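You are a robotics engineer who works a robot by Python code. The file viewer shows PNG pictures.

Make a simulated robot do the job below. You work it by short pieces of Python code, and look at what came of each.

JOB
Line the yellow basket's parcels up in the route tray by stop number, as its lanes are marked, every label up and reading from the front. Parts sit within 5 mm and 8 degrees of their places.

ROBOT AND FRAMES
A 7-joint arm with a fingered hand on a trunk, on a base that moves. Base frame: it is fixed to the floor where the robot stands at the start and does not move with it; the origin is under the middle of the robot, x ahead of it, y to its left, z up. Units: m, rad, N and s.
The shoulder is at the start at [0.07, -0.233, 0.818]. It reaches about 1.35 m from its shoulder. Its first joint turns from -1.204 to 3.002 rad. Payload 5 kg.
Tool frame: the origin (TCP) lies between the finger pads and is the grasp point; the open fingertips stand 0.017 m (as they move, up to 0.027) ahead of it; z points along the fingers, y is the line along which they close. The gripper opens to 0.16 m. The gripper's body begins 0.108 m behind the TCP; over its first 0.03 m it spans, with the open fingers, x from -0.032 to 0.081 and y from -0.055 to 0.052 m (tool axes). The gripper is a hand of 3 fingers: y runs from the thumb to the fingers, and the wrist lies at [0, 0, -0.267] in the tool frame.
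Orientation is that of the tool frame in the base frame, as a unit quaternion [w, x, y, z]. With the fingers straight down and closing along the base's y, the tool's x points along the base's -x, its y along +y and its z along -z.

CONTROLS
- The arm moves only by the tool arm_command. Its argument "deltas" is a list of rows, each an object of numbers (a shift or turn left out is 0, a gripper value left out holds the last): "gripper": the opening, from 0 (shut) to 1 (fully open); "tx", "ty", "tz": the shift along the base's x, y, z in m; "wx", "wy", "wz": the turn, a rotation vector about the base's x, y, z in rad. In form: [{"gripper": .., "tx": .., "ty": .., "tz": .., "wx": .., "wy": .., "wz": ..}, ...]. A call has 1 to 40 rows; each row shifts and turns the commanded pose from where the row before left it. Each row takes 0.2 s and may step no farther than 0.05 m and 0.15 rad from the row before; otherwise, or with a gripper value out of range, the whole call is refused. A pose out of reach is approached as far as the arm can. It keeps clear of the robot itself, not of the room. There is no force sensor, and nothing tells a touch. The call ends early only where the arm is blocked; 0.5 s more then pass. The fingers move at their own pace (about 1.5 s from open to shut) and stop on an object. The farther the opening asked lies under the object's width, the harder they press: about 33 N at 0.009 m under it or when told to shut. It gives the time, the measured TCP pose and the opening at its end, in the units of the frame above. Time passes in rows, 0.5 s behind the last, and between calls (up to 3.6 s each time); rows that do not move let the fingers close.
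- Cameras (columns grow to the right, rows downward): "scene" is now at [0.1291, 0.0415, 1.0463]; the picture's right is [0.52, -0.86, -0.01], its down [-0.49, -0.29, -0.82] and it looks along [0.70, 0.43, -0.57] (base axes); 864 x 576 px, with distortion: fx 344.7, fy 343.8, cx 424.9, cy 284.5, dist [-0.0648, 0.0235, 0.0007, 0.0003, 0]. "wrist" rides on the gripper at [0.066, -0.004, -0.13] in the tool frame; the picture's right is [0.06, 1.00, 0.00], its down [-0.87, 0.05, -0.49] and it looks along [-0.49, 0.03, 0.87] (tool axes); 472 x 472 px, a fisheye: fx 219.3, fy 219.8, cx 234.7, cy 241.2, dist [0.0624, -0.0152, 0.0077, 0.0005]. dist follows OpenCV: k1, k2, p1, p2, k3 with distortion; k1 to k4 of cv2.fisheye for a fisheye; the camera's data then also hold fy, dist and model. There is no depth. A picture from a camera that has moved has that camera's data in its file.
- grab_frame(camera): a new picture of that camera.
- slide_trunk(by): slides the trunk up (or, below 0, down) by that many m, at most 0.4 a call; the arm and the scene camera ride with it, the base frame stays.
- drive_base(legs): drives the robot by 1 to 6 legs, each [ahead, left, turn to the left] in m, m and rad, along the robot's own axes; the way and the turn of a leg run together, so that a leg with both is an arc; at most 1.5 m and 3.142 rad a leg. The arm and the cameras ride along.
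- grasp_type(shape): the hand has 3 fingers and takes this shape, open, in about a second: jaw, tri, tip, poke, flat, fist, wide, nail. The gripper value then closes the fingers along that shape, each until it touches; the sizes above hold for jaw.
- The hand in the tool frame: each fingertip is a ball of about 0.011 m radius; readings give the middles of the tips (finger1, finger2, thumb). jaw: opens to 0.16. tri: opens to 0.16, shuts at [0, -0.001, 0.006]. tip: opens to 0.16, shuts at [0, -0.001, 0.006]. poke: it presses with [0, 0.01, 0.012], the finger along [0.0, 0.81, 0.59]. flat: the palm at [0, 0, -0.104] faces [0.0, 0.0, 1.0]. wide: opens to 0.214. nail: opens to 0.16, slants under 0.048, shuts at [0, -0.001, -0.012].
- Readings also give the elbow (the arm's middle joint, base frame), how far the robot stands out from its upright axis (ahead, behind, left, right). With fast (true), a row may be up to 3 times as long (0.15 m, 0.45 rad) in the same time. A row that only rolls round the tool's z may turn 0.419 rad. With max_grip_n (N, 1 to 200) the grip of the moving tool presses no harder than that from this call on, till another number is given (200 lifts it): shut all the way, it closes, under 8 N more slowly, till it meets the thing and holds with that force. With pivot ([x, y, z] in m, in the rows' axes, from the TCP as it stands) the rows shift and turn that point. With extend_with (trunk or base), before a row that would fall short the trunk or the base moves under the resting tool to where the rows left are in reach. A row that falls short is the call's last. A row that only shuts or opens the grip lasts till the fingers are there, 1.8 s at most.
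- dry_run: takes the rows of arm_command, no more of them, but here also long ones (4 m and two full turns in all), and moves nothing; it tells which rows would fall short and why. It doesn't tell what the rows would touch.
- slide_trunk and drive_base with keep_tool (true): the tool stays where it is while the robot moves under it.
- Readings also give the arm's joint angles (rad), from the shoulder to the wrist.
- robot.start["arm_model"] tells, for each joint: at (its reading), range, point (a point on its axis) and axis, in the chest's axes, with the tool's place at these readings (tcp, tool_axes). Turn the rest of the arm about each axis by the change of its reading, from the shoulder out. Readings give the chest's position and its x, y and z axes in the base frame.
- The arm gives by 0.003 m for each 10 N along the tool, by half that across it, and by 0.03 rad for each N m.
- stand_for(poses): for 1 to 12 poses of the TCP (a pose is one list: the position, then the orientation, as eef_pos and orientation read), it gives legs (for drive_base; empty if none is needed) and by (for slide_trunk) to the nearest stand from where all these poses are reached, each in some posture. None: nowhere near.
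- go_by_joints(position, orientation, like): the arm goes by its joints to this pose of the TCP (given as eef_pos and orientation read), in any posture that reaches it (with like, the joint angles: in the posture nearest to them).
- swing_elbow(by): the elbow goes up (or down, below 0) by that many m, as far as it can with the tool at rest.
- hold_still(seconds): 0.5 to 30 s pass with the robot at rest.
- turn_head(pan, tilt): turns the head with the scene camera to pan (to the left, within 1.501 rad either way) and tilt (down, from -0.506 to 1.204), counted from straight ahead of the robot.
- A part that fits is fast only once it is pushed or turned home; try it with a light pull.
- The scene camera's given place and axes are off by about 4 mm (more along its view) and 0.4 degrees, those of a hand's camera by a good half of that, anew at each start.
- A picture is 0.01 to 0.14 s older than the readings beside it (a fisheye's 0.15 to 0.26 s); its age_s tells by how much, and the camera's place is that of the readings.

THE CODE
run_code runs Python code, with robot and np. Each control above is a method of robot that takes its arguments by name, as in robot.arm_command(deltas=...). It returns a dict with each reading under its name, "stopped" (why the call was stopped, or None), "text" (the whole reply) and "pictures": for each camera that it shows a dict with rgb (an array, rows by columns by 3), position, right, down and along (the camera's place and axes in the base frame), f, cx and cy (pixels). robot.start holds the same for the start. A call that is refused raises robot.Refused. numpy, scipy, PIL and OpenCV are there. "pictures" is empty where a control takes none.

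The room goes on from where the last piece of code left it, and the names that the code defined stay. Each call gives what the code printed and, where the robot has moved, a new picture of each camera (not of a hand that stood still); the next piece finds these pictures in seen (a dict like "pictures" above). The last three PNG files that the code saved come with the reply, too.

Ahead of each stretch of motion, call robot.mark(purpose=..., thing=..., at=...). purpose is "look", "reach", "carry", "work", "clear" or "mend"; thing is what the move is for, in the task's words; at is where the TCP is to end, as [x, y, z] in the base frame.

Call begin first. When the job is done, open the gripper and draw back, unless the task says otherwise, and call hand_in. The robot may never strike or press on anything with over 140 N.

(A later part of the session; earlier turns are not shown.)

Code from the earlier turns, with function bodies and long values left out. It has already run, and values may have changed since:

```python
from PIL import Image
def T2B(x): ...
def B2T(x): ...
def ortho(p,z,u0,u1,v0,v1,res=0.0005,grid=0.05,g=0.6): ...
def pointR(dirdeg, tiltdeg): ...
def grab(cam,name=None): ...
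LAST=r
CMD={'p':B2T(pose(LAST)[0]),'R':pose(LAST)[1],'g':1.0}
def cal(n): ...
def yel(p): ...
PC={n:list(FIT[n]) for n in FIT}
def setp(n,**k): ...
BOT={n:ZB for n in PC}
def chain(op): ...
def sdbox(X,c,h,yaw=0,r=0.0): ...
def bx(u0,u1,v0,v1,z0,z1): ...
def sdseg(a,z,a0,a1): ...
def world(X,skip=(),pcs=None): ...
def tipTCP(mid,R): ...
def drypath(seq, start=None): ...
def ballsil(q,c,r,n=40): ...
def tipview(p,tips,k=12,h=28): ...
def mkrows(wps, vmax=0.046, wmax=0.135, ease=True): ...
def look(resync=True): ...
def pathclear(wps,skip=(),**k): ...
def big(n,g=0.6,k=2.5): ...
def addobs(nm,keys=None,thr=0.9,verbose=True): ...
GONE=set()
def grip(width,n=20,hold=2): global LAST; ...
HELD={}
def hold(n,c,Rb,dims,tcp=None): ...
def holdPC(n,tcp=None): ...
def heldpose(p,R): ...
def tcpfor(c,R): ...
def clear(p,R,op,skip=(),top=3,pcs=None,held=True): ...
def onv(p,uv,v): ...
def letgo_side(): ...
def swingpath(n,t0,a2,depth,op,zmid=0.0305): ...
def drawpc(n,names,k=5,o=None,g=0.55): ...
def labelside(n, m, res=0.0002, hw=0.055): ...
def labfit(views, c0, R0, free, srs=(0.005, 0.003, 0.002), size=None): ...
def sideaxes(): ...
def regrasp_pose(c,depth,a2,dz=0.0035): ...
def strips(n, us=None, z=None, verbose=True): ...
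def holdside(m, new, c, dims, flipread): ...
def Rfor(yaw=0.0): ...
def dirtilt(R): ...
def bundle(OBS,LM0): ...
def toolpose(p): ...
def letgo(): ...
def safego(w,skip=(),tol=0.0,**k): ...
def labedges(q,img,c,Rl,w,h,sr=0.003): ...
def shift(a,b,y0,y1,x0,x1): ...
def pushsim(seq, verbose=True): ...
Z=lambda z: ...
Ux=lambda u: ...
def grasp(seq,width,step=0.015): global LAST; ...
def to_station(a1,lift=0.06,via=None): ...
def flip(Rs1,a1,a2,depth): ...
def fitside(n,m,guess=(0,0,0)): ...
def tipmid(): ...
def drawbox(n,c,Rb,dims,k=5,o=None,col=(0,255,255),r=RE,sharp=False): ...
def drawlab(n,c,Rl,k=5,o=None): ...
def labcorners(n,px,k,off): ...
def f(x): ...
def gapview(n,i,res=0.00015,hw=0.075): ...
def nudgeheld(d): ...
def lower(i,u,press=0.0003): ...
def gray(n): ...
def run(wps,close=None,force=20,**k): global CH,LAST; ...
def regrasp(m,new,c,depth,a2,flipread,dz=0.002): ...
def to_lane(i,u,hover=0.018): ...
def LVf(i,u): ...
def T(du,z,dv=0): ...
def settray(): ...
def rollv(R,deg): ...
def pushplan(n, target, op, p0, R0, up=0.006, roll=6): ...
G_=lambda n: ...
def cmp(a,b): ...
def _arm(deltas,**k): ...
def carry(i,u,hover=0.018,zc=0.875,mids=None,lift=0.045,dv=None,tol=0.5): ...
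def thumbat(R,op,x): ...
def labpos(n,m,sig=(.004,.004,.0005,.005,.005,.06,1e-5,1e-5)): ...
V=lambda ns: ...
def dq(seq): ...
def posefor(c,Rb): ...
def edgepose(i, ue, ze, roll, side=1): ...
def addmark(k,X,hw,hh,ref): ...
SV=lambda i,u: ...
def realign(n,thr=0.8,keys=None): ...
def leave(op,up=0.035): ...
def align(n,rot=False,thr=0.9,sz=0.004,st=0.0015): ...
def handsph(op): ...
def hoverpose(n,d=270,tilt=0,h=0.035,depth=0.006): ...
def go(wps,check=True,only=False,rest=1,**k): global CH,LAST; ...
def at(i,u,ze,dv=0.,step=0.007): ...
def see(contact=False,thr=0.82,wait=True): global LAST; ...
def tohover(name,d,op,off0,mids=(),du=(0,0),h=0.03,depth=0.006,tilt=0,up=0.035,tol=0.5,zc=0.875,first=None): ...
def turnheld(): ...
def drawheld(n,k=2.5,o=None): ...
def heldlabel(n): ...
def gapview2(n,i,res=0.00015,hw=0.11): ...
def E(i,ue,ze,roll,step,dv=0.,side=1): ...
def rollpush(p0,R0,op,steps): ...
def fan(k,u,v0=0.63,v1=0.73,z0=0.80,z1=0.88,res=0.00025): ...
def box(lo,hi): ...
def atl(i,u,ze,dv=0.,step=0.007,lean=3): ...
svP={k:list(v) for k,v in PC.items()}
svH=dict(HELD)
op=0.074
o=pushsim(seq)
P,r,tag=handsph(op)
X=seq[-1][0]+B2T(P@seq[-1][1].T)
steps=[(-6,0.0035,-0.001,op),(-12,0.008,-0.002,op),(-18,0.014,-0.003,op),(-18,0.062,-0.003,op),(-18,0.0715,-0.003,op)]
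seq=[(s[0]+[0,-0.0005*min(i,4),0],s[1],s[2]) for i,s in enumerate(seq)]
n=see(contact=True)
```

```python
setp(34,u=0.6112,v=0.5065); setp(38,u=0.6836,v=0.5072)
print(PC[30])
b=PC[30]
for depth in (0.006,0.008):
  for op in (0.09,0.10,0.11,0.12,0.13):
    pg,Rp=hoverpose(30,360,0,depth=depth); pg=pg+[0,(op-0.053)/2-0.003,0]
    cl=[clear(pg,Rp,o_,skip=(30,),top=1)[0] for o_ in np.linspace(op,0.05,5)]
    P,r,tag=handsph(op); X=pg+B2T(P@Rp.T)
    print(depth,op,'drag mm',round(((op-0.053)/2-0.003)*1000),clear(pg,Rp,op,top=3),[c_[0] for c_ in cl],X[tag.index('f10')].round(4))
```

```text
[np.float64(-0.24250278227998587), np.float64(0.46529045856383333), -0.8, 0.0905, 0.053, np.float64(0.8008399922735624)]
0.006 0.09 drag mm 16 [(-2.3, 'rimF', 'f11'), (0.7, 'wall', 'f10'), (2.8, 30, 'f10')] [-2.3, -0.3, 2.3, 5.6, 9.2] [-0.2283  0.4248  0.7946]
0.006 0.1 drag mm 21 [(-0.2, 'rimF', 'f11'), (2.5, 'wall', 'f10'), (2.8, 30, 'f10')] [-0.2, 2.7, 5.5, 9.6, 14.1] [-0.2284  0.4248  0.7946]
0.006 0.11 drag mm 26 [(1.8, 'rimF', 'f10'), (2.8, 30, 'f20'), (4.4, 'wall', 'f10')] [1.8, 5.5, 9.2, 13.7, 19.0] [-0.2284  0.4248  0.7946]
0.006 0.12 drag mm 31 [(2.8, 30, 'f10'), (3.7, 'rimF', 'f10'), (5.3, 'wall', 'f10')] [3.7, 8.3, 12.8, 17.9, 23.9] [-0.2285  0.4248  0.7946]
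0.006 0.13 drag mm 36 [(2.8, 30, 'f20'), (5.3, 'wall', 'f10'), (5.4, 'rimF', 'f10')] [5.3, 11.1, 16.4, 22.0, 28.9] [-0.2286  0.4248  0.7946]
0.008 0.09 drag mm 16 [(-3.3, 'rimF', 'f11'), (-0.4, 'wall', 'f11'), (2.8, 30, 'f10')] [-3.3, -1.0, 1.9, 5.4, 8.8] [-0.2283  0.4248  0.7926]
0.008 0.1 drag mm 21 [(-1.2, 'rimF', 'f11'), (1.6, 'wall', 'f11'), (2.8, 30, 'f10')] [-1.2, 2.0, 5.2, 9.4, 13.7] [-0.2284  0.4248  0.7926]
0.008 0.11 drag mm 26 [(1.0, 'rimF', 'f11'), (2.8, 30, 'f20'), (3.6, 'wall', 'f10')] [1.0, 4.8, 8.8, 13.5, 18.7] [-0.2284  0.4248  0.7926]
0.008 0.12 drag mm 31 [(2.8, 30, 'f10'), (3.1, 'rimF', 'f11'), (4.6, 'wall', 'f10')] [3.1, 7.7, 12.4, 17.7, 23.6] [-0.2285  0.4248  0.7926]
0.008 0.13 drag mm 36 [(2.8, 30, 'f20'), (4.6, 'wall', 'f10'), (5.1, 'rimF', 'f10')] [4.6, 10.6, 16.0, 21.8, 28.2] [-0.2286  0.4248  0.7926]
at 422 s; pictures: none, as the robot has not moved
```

```python
p0=CMD['p'].copy(); R0=CMD['R']
first=[(p0+[-0.005,0,0.004],R0,None,0.01),(p0+[-0.006,0,0.036],rollv(R0,5),None,0.03)]
n=tohover(30,360,0.12,np.array([-0.0045,-0.001,0.0008]),du=(0,0.0305),h=0.036,depth=0.007,first=first,tol=2.0,zc=0.88)
Image.fromarray(drawpc(n,[30],k=2.5)).save('a.png')
c,Rl=labpos(n,30)
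o=ortho(cal(n),0.8,-0.32,-0.16,0.38,0.52,res=0.00015,grid=0.01,g=0.5); Image.fromarray(o).save('b.png'); print(B2T(cal(n)['position']))
```

```text
clear ([(1.9, 34, 'th0', 0), (11.1, 38, 'f10', 0), (17.9, 'trayfloor', 'th0', 0), (19.8, 'rimF', 'f10', 23)], 24)
t 427.8 rows 25 at [-0.2401  0.4974  0.8378] err mm [-0.1  0.4  1.5] deg [-0.1  0.2  0.1] grip 0.118 q [ 1.29  0.1  -1.95  1.75 -1.21 -0.35  0.29] elbow [0.13 0.65 1.35] 
W115 tcp by camera [-0.2428  0.4962  0.8383] off mm [-0.3  1.4  2.6] deg [-0.09  0.22 -0.03]
aligned by mm [ 2.3 -0.9 -0.8] with 1 marks, rms px 0.06
   aligned - summed rows mm [-2.5 -0.5  2.7]  reading - summed rows [-2.2  1.7  3.1]  aligned - aim [2.  0.5 1.9]
30 label [-0.2421  0.4655  0.8014] turn [ 0.1  0.  -0.9] [[12, 12, 12, 12]]
[-0.1767  0.4986  0.9642]
at 428 s; pictures: scene, wrist, a.png, b.png
```

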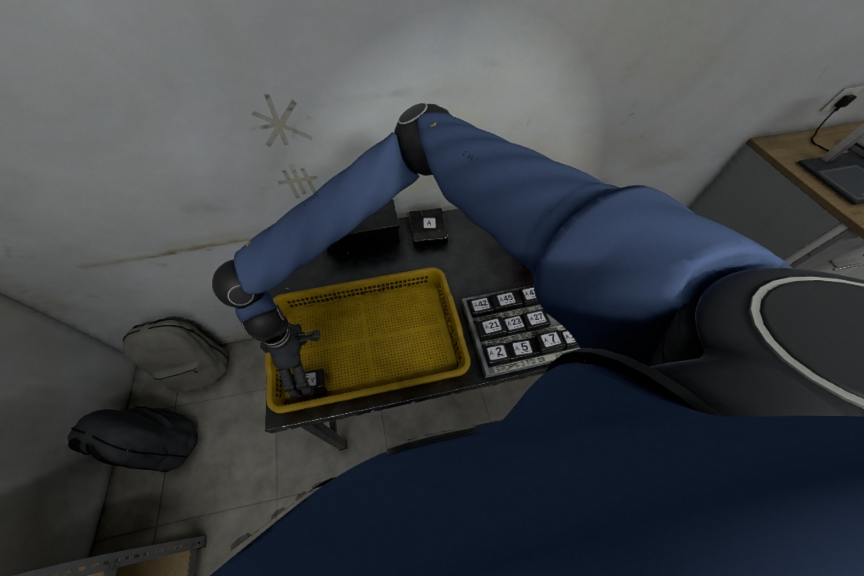

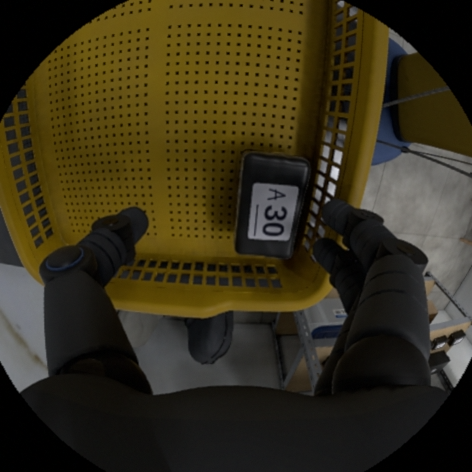

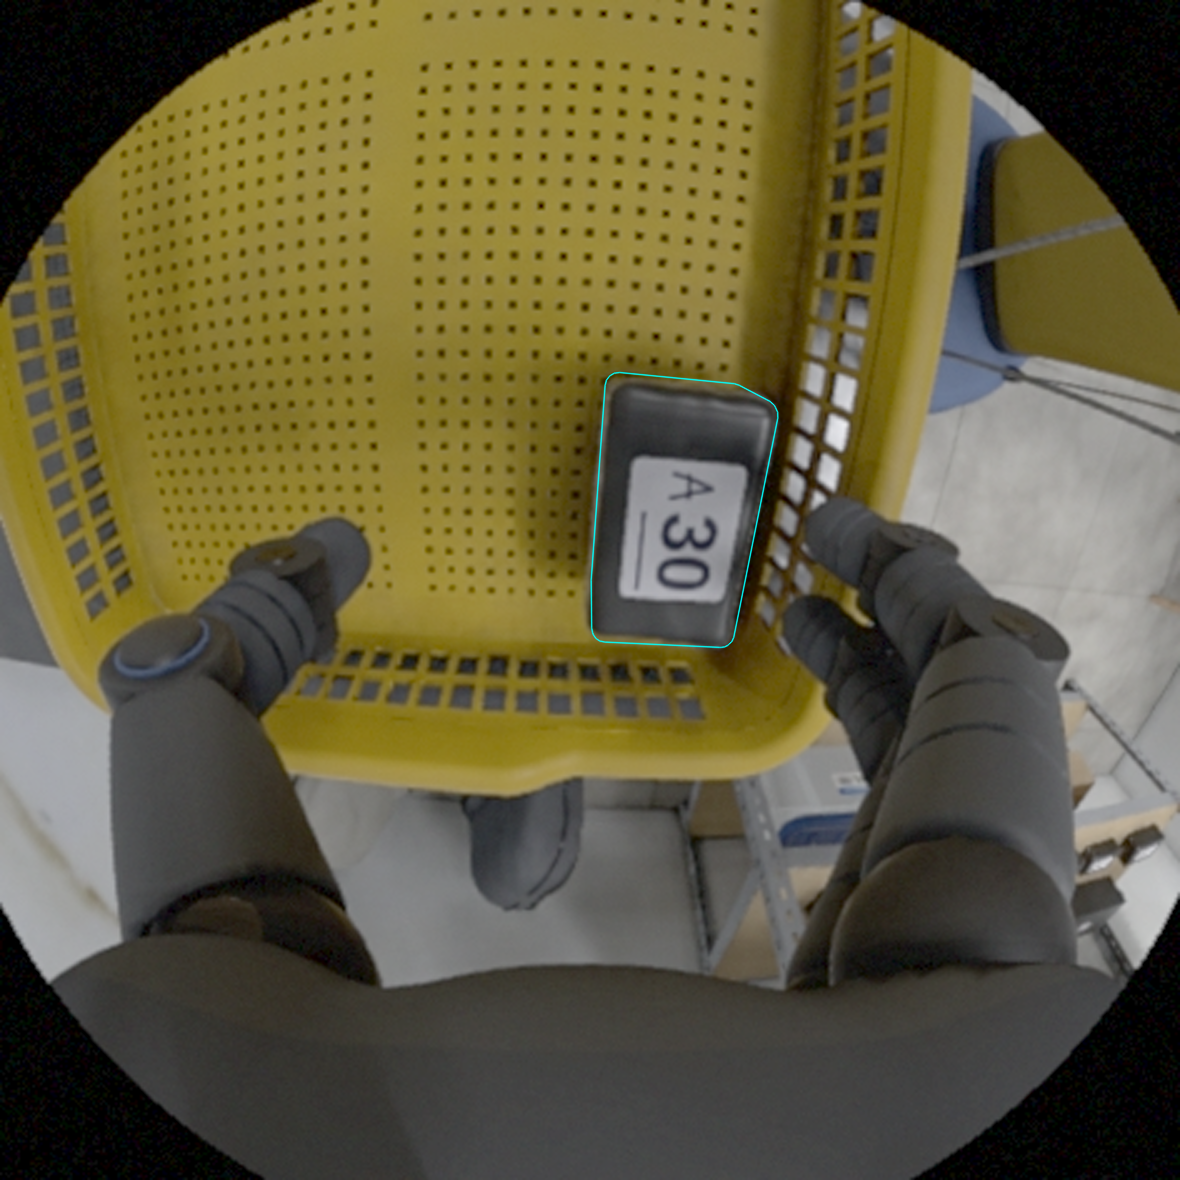

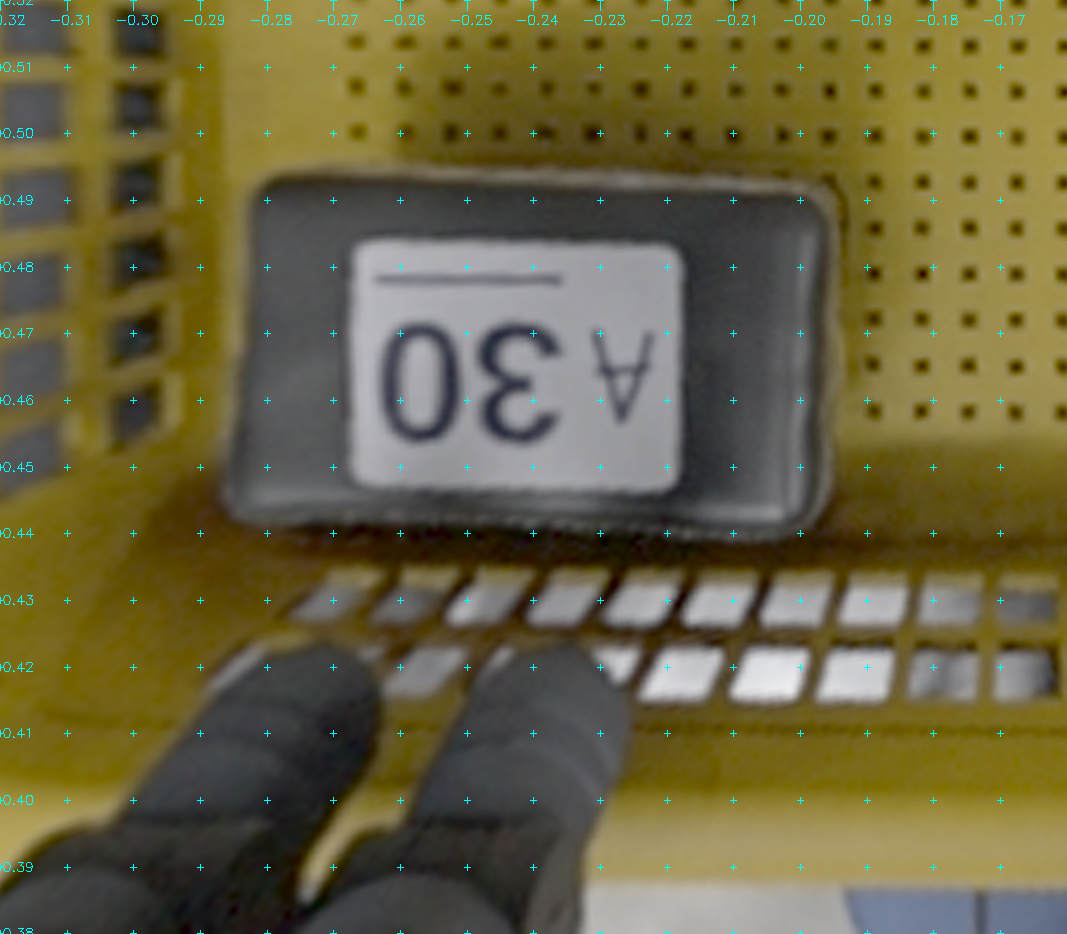

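```python
setp(30,u=-0.242,v=0.4662,yaw=-1.4,top=0.801)
pg,Rp=hoverpose(30,360,0,depth=0.007); pg=pg+[0.0007,0.0301,0]; print(clear(pg,Rp,0.118),(pg-CMD['p']).round(4))
robot.mark(purpose='reach',thing='parcel 30',at=T2B(pg).round(3).tolist())
r=run([(pg+Z(0.022),Rp,None,0.009),(pg,Rp,None,0.007)],close=0.042)
GONE.add(('lab',30)); n=see(wait=True,contact=True)
setp(30,v=0.4962,u=-0.2413); c,Rl=labpos(n,30,(.004,.004,.002,.05,.05,.06,1e-5,1e-5))
Image.fromarray(drawpc(n,[30],k=2.5)).save('a.png'); print(toolpose(n)[0])
o=ortho(cal(n),0.8,-0.32,-0.16,0.43,0.55,res=0.00015,grid=0.01,g=0.5); Image.fromarray(o).save('b.png'); print(B2T(cal(n)['position']))
```

```text
[(2.2, 30, 'f10'), (4.4, 'rimF', 'f10'), (6.3, 'wall', 'f10')] [-0.0008 -0.     -0.0377]
t 432.1 rows 9 at [-0.2421  0.4965  0.8007] grip 0.0506 tips [[14.8, 43.3, 7.0], [-14.8, 33.8, 7.7], [0.2, -34.3, 3.7]] q [ 1.24  0.09 -1.98  1.69 -1.18 -0.38  0.25] 
W116 tcp by camera [-0.2436  0.4961  0.8001] off mm [-2.3  0.8  0.3] deg [-0.03 -0.3  -0.05]
no marks
   aligned - summed rows mm [-4.8  0.3  2.9]  reading - summed rows [-3.3  0.7  3.6]  aligned - aim [-2.3  0.8  0.3]
30 label [-0.2405  0.4933  0.8024] turn [  1.7  -0.4 -13.3] [[12, 12, 12, 12]]
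[-0.2436  0.4961  0.8001]
[-0.1809  0.4986  0.9273]
at 433 s; pictures: scene, wrist, a.png, b.png
```

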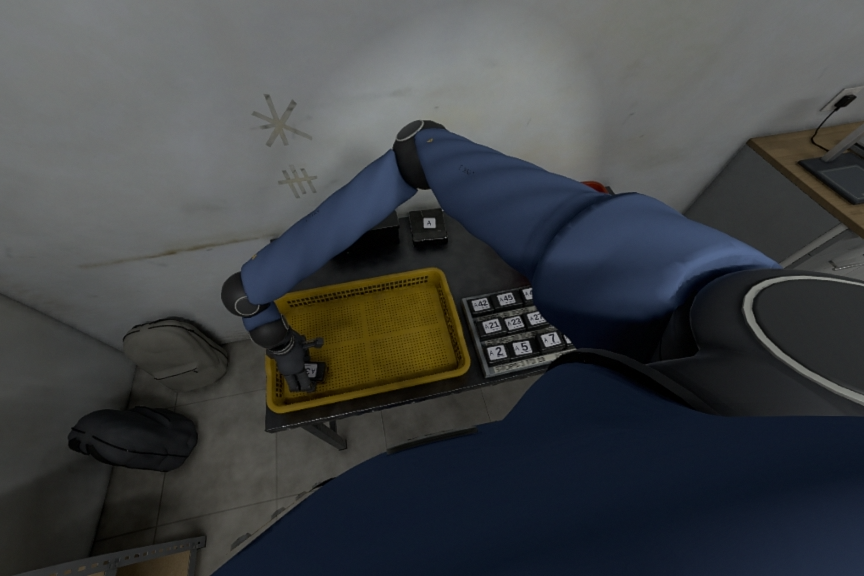

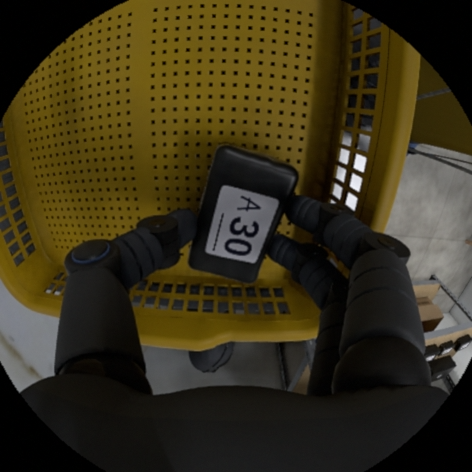

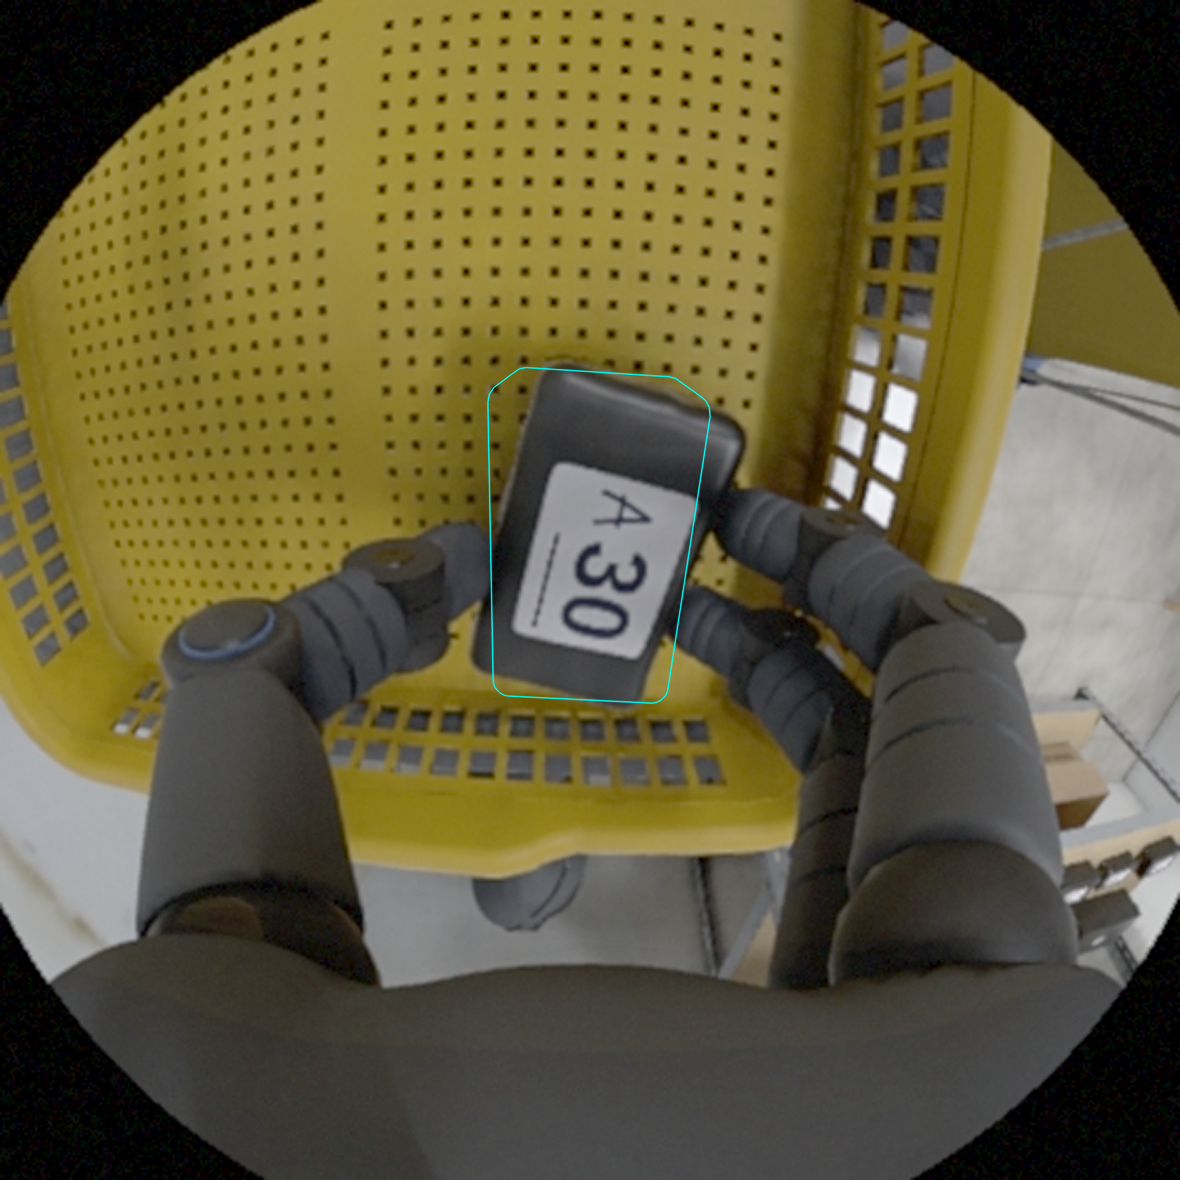

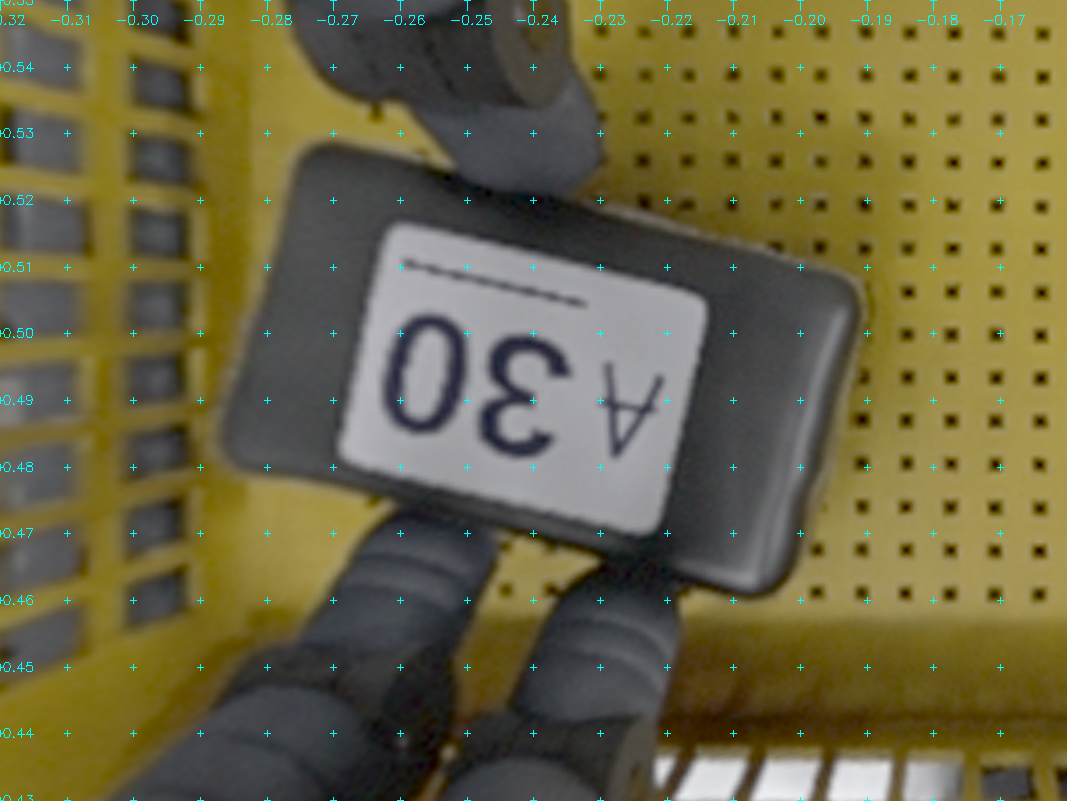

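```python
setp(30,u=-0.2395,v=0.4943,yaw=-13.6,top=0.8018,L=0.09); BOT[30]=0.7538; holdPC(30,toolpose(n)); turnheld()
p0=CMD['p'].copy(); pf,Rf,_,_=at(1,0.5267,0); ph=pf+Z(0.048); print(dirtilt(Rf),clear(pf,Rf,0.06,top=6))
w=[(p0+Z(0.045),CMD['R'],None,0.025),(np.array([p0[0]+0.04,0.497,0.888]),pointR(348,0),None),(np.array([0.14,0.503,0.895]),pointR(274,0),None),(np.array([0.50,0.508,0.886]),pointR(198,0),None),(ph+Z(0.014),Rf,None),(ph,Rf,None,0.014)]
robot.mark(purpose='carry',thing='parcel 30',at=T2B(pf).round(3).tolist())
safego(w,tol=0.5); n=see(); heldlabel(n); print(LAST['fingertips'])
for m in (27,23,11,51,47): labpos(n,m)
Image.fromarray(gapview2(n,1)).save('a.png'); Image.fromarray(drawpc(n,[34,27,51,11],k=2.5,o=drawheld(n))).save('b.png')
```

```text
held 30 centre in tool mm [ 4.1  1.7 22.3] dims [0.09  0.053 0.048]
(np.float64(191.8), np.float64(0.3)) [(-0.0, 'trayfloor', 'held'), (1.8, 11, 'th0'), (1.9, 'div2', 'held'), (2.6, 'div3', 'held'), (6.0, 34, 'held'), (6.1, 27, 'held')]
clear ([(11.5, 'bfloor', 'held', 0), (12.7, 34, 'held', 25), (14.5, 'table', 'held', 0), (16.4, 27, 'held', 25)], 26)
t 439.1 rows 27 at [0.5297 0.5087 0.8528] err mm [-1.4  1.8 -1. ] deg [-0.2  0.1  0.2] grip 0.0502 q [ 1.15  1.55 -1.9   2.   -0.87 -0.3   1.91] elbow [0.76 0.27 1.49] 
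W117 tcp by camera [0.5287 0.5075 0.8521] off mm [-2.4  0.6 -1.6] deg [-0.12  0.07  0.16]
aligned by mm [ 1.1  2.  -0.7] with 3 marks, rms px 0.21
   aligned - summed rows mm [-3.8  2.2  0.4]  reading - summed rows [-3.8  1.4  1.6]  aligned - aim [-1.3  2.6 -2.3]
label at [0.5262 0.5114 0.8534] off model mm [0.9 1.1 0.2] turn deg [-1.  -0.1  0.1] [[12, 12, 12, 12]]
[[0.0152, 0.0426, 0.006], [-0.0143, 0.0325, 0.0069], [0.0002, -0.0343, 0.0037]]
27 label [0.438  0.5082 0.7956] turn [ 0.  -0.1  1.3] [[12, 12, 12, 12]]
23 label [0.3692 0.5099 0.7902] turn [0.  0.1 2.4] [[12, 6, 12, 11]]
11 label [0.519  0.4291 0.7939] turn [ 0.   0.1 -1. ] [[12, 12, 12, 12]]
51 label [0.524  0.5876 0.7884] turn [-0.   0.  -1.4] [[10, 12, 1, 4]]
47 label [0.4517 0.5869 0.8056] turn [ 0.1  0.  -0.5] [[12, 12, 12, 12]]
held centre [0.5253 0.5103 0.8292] off lane middle mm 2.6 bottom over divider mm 32.7
at 440 s; pictures: scene, wrist, a.png, b.png
```

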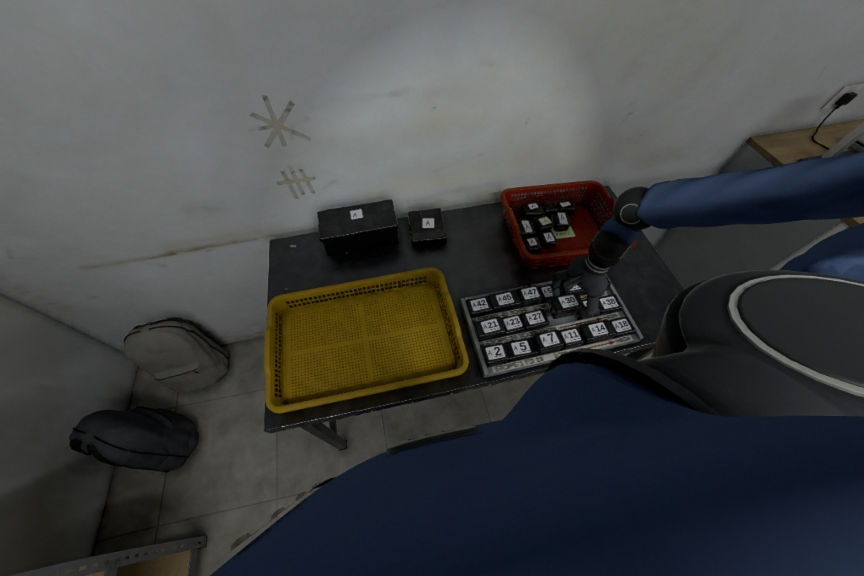

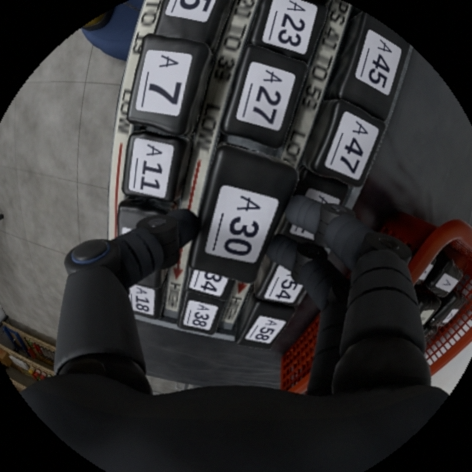

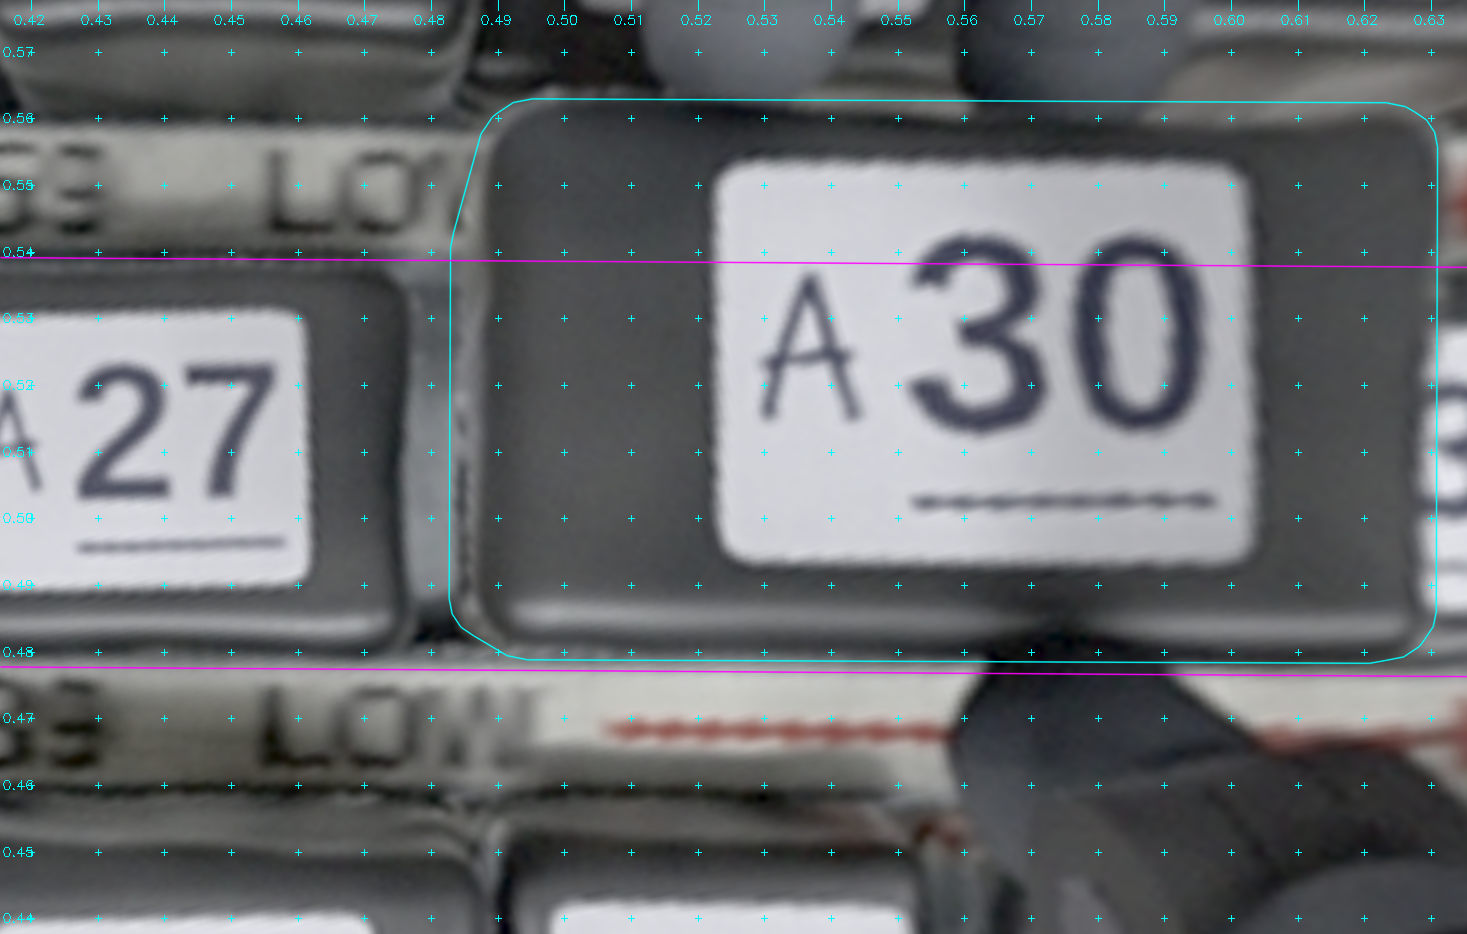

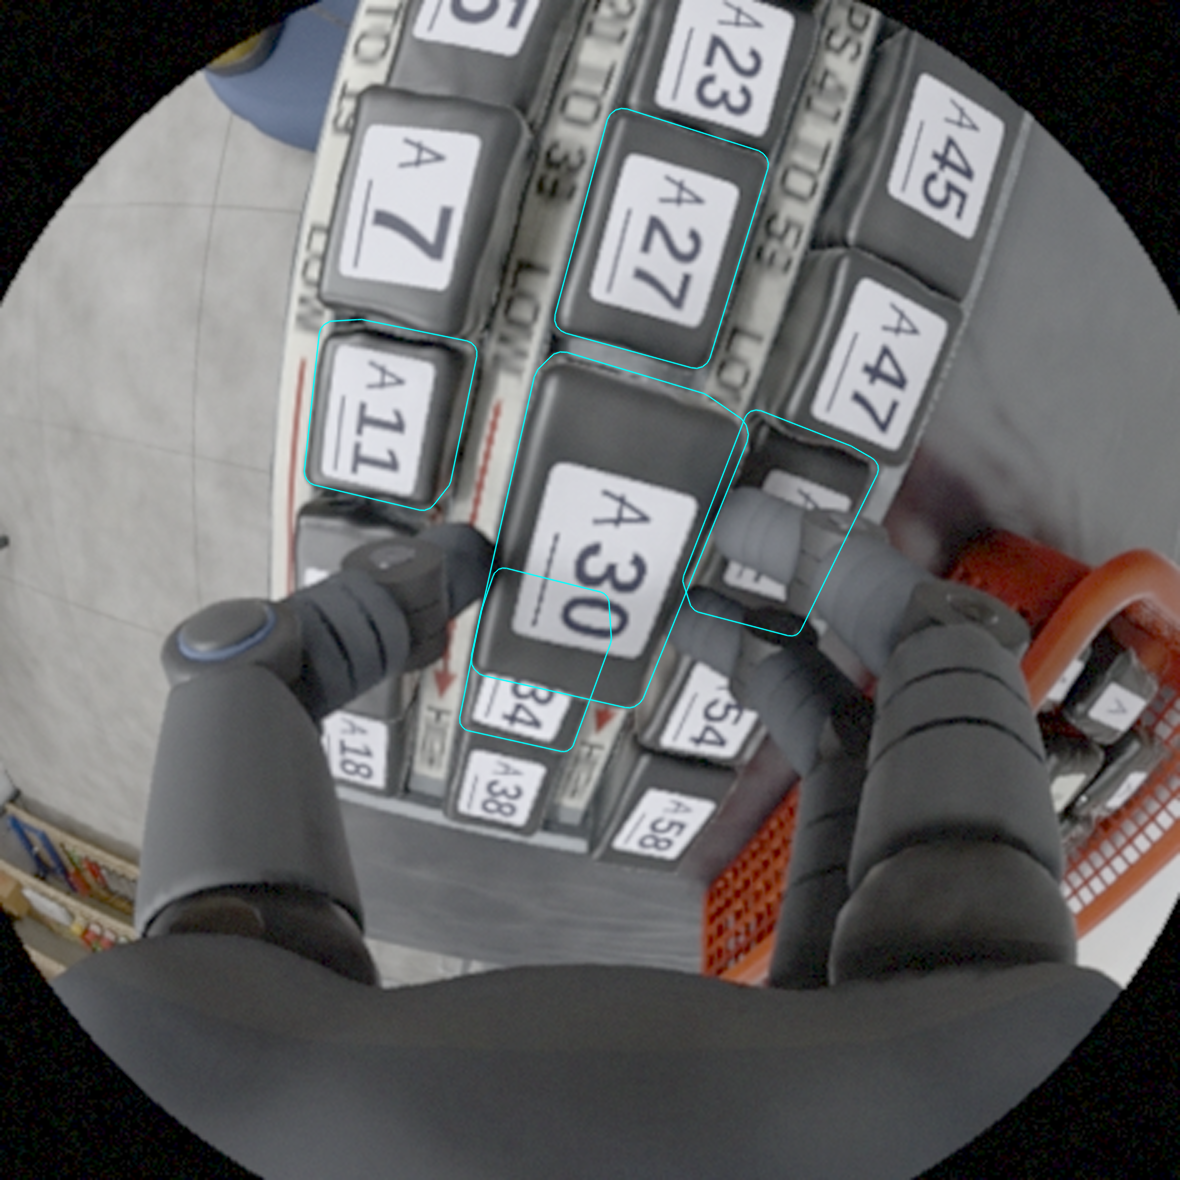

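```python
nudgeheld([0.0003,0.0,0.0])
pf,Rf,_,_=at(1,0.527,0,0.0005); yh=B2T(Rf[:,1])
for op,sh in ((0.05,0),(0.066,0.003),(0.066,0.004),(0.068,0.005)): print(op,sh,clear(pf+yh*sh,Rf,op,held=False,top=4))
robot.mark(purpose='carry',thing='parcel 30',at=T2B(pf).round(3).tolist())
w=[at(1,0.527,0.043,0.0005,0.006),at(1,0.527,0.016,0.0005,0.009),at(1,0.527,0.0002,0.0005,0.0055)]
safego(w,ease=False,tol=0.5)
n=see(contact=True); heldlabel(n); print(LAST['fingertips'])
for m in (27,11,47): labpos(n,m)
Image.fromarray(drawpc(n,[34,27,51,11],k=2.5,o=drawheld(n))).save('b.png')
```

```text
0.05 0 [(6.0, 11, 'th0'), (9.2, 14, 'th0'), (9.8, 51, 'f20'), (15.8, 'div2', 'th0')]
0.066 0.003 [(2.2, 11, 'th0'), (3.5, 51, 'f20'), (7.0, 14, 'th0'), (13.5, 47, 'f10')]
0.066 0.004 [(3.0, 11, 'th0'), (3.0, 51, 'f20'), (7.7, 14, 'th0'), (13.2, 47, 'f10')]
0.068 0.005 [(2.2, 51, 'f20'), (3.0, 11, 'th0'), (7.8, 14, 'th0'), (12.7, 47, 'f10')]
clear ([(0.2, 'trayfloor', 'held', 6), (2.1, 'div3', 'held', 4), (2.4, 'div2', 'held', 4), (5.7, 34, 'held', 1)], 7)
t 441.7 rows 8 at [0.5308 0.5058 0.8082] err mm [-0.3 -1.6  2.2] deg [-0.2  0.1 -0.2] grip 0.0502 q [ 1.16  1.49 -2.01  1.94 -0.76 -0.3   1.9 ] elbow [0.75 0.29 1.47] 
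W118 tcp by camera [0.5307 0.5053 0.8078] off mm [-0.5 -2.2  1.9] deg [-0.16  0.16 -0.31]
aligned by mm [-0.1  1.9 -0.3] with 1 marks, rms px 0.06
   aligned - summed rows mm [-4.3  1.8  1.9]  reading - summed rows [-4.   0.6  2.6]  aligned - aim [-0.5 -0.3  1.5]
label at [0.527  0.509  0.8095] off model mm [0.5 1.1 0.2] turn deg [-1.1 -0.1 -0.1] [[12, 12, 12, 12]]
[[0.0152, 0.0426, 0.006], [-0.0143, 0.0325, 0.0069], [0.0002, -0.0343, 0.0037]]
27 label [0.4366 0.5077 0.796 ] turn [ 0.  -0.   1.2] [[12, 12, 12, 12]]
11 label [0.5179 0.4283 0.7941] turn [-0.   0.1 -0.8] [[12, 12, 12, 12]]
47 label [0.4503 0.5867 0.8061] turn [ 0.1  0.  -0.6] [[12, 12, 12, 12]]
at 442 s; pictures: scene, wrist, b.png
```

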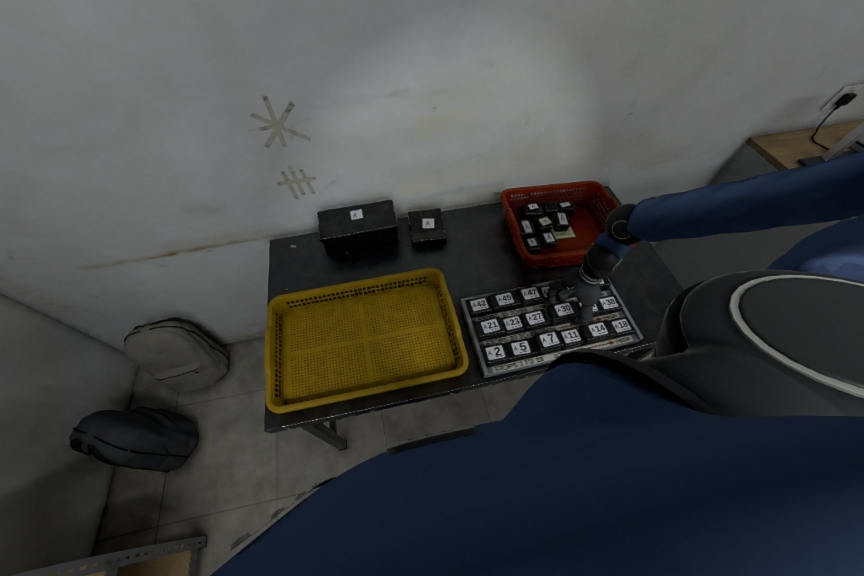

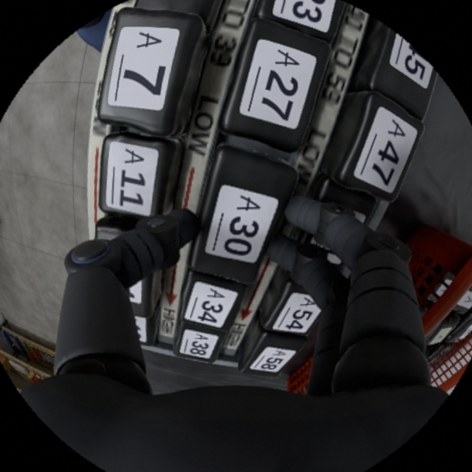

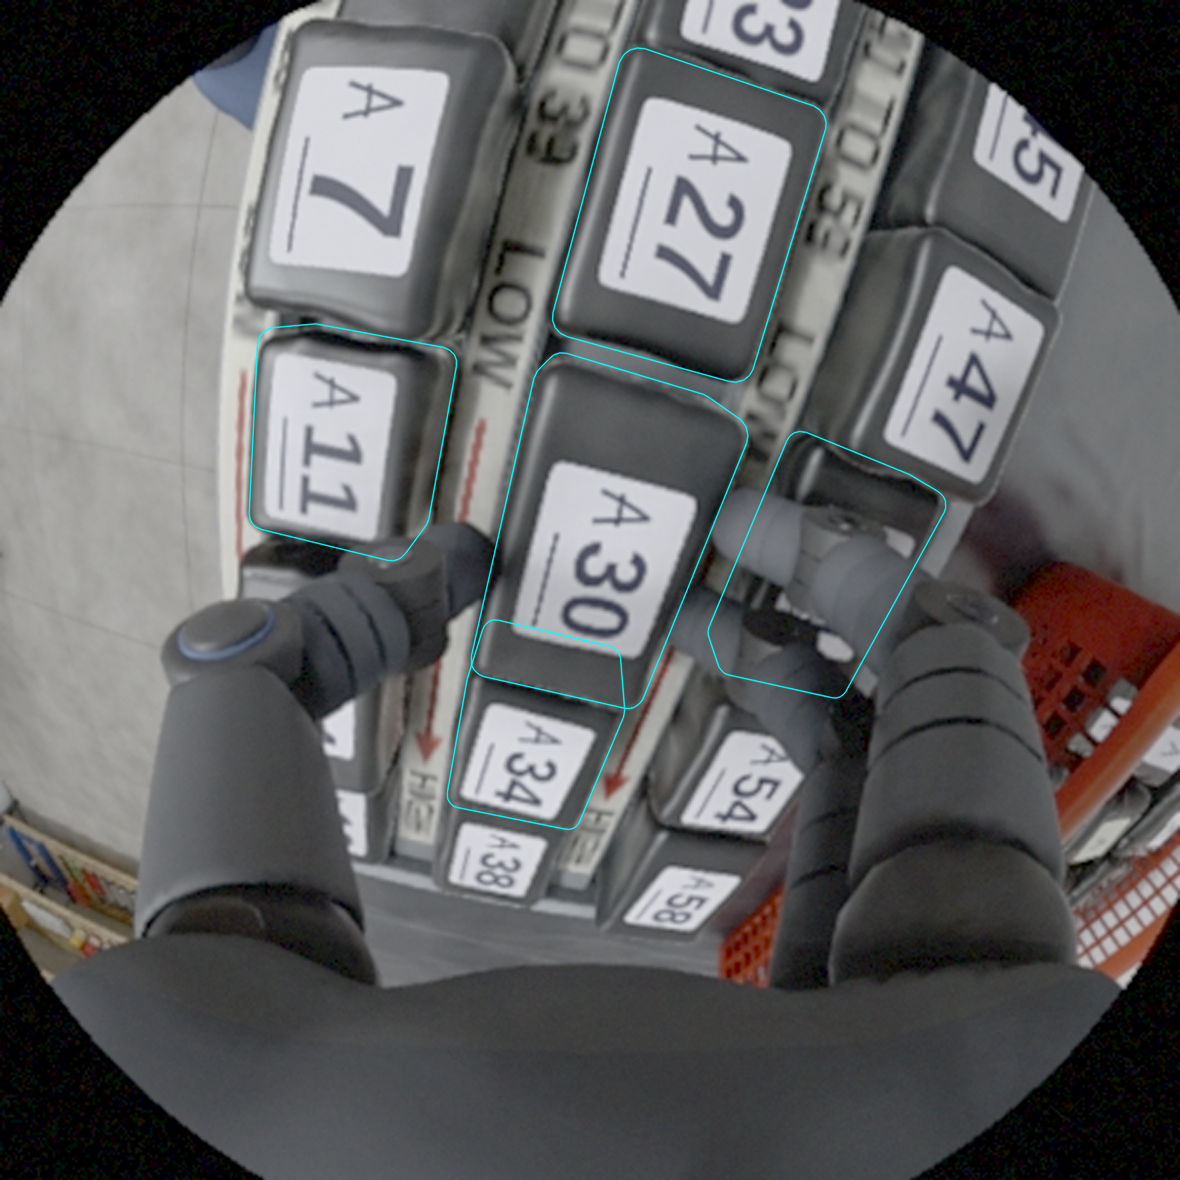

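```python
p0=CMD['p'].copy(); R0=CMD['R']; pe=np.array([0.545,0.495,1.02])
robot.mark(purpose='clear',thing='parcel 30',at=T2B(pe).round(3).tolist())
letgo(); setp(30,u=0.527,v=0.5082)
p1=p0+yh*0.0035+Z(-0.0005)
r=run([(p1,R0,0.066)]); print(r['fingertips'])
w=[(p1+Z(0.012),R0,None,0.008),(p1+Z(0.045),R0,None,0.025),(pe,pointR(182,0),0.16)]
safego(w,tol=5); n=see(contact=True)
Image.fromarray(big(n,0.55,2.5)).save('a.png')
grab('scene','S120'); Image.fromarray(ortho(cal('S120'),0.797,0.22,0.76,0.36,0.66,res=0.0005,grid=0)).save('b.png')
Image.fromarray(ortho(cal(n),0.797,0.22,0.76,0.36,0.66,res=0.0004,grid=0)).save('c.png')
```

```text
t 443.0 rows 2 at [0.5319 0.509  0.8072] grip 0.0585 tips [[14.9, 46.6, 6.2], [-14.8, 37.7, 7.3], [0.7, -40.2, 5.1]] q [ 1.16  1.48 -2.01  1.93 -0.77 -0.3   1.9 ] 
[[0.0149, 0.0466, 0.0062], [-0.0148, 0.0377, 0.0073], [0.0007, -0.0402, 0.0051]]
clear ([(3.6, 30, 'th0', 0), (4.2, 11, 'th0', 0), (5.6, 51, 'f20', 0), (8.4, 14, 'th0', 0)], 9)
t 445.6 rows 10 at [0.5463 0.4938 1.0215] err mm [ 1.3 -1.2  1.5] deg [-0.2  0.1  0.1] grip 0.1592 q [ 1.31  1.75 -1.68  2.2  -1.25 -0.18  2.16] elbow [0.78 0.17 1.52] 
W119 tcp by camera [0.5457 0.4933 1.0228] off mm [ 0.7 -1.7  2.8] deg [-0.16  0.13  0.21]
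aligned by mm [ 0.4  0.7 -1.2] with 7 marks, rms px 0.27
   aligned - summed rows mm [-2.7  1.2  2. ]  reading - summed rows [-3.8  2.   2.2]  aligned - aim [ 1.1 -1.   1.6]
at 446 s; pictures: scene, wrist, a.png, b.png, c.png
```

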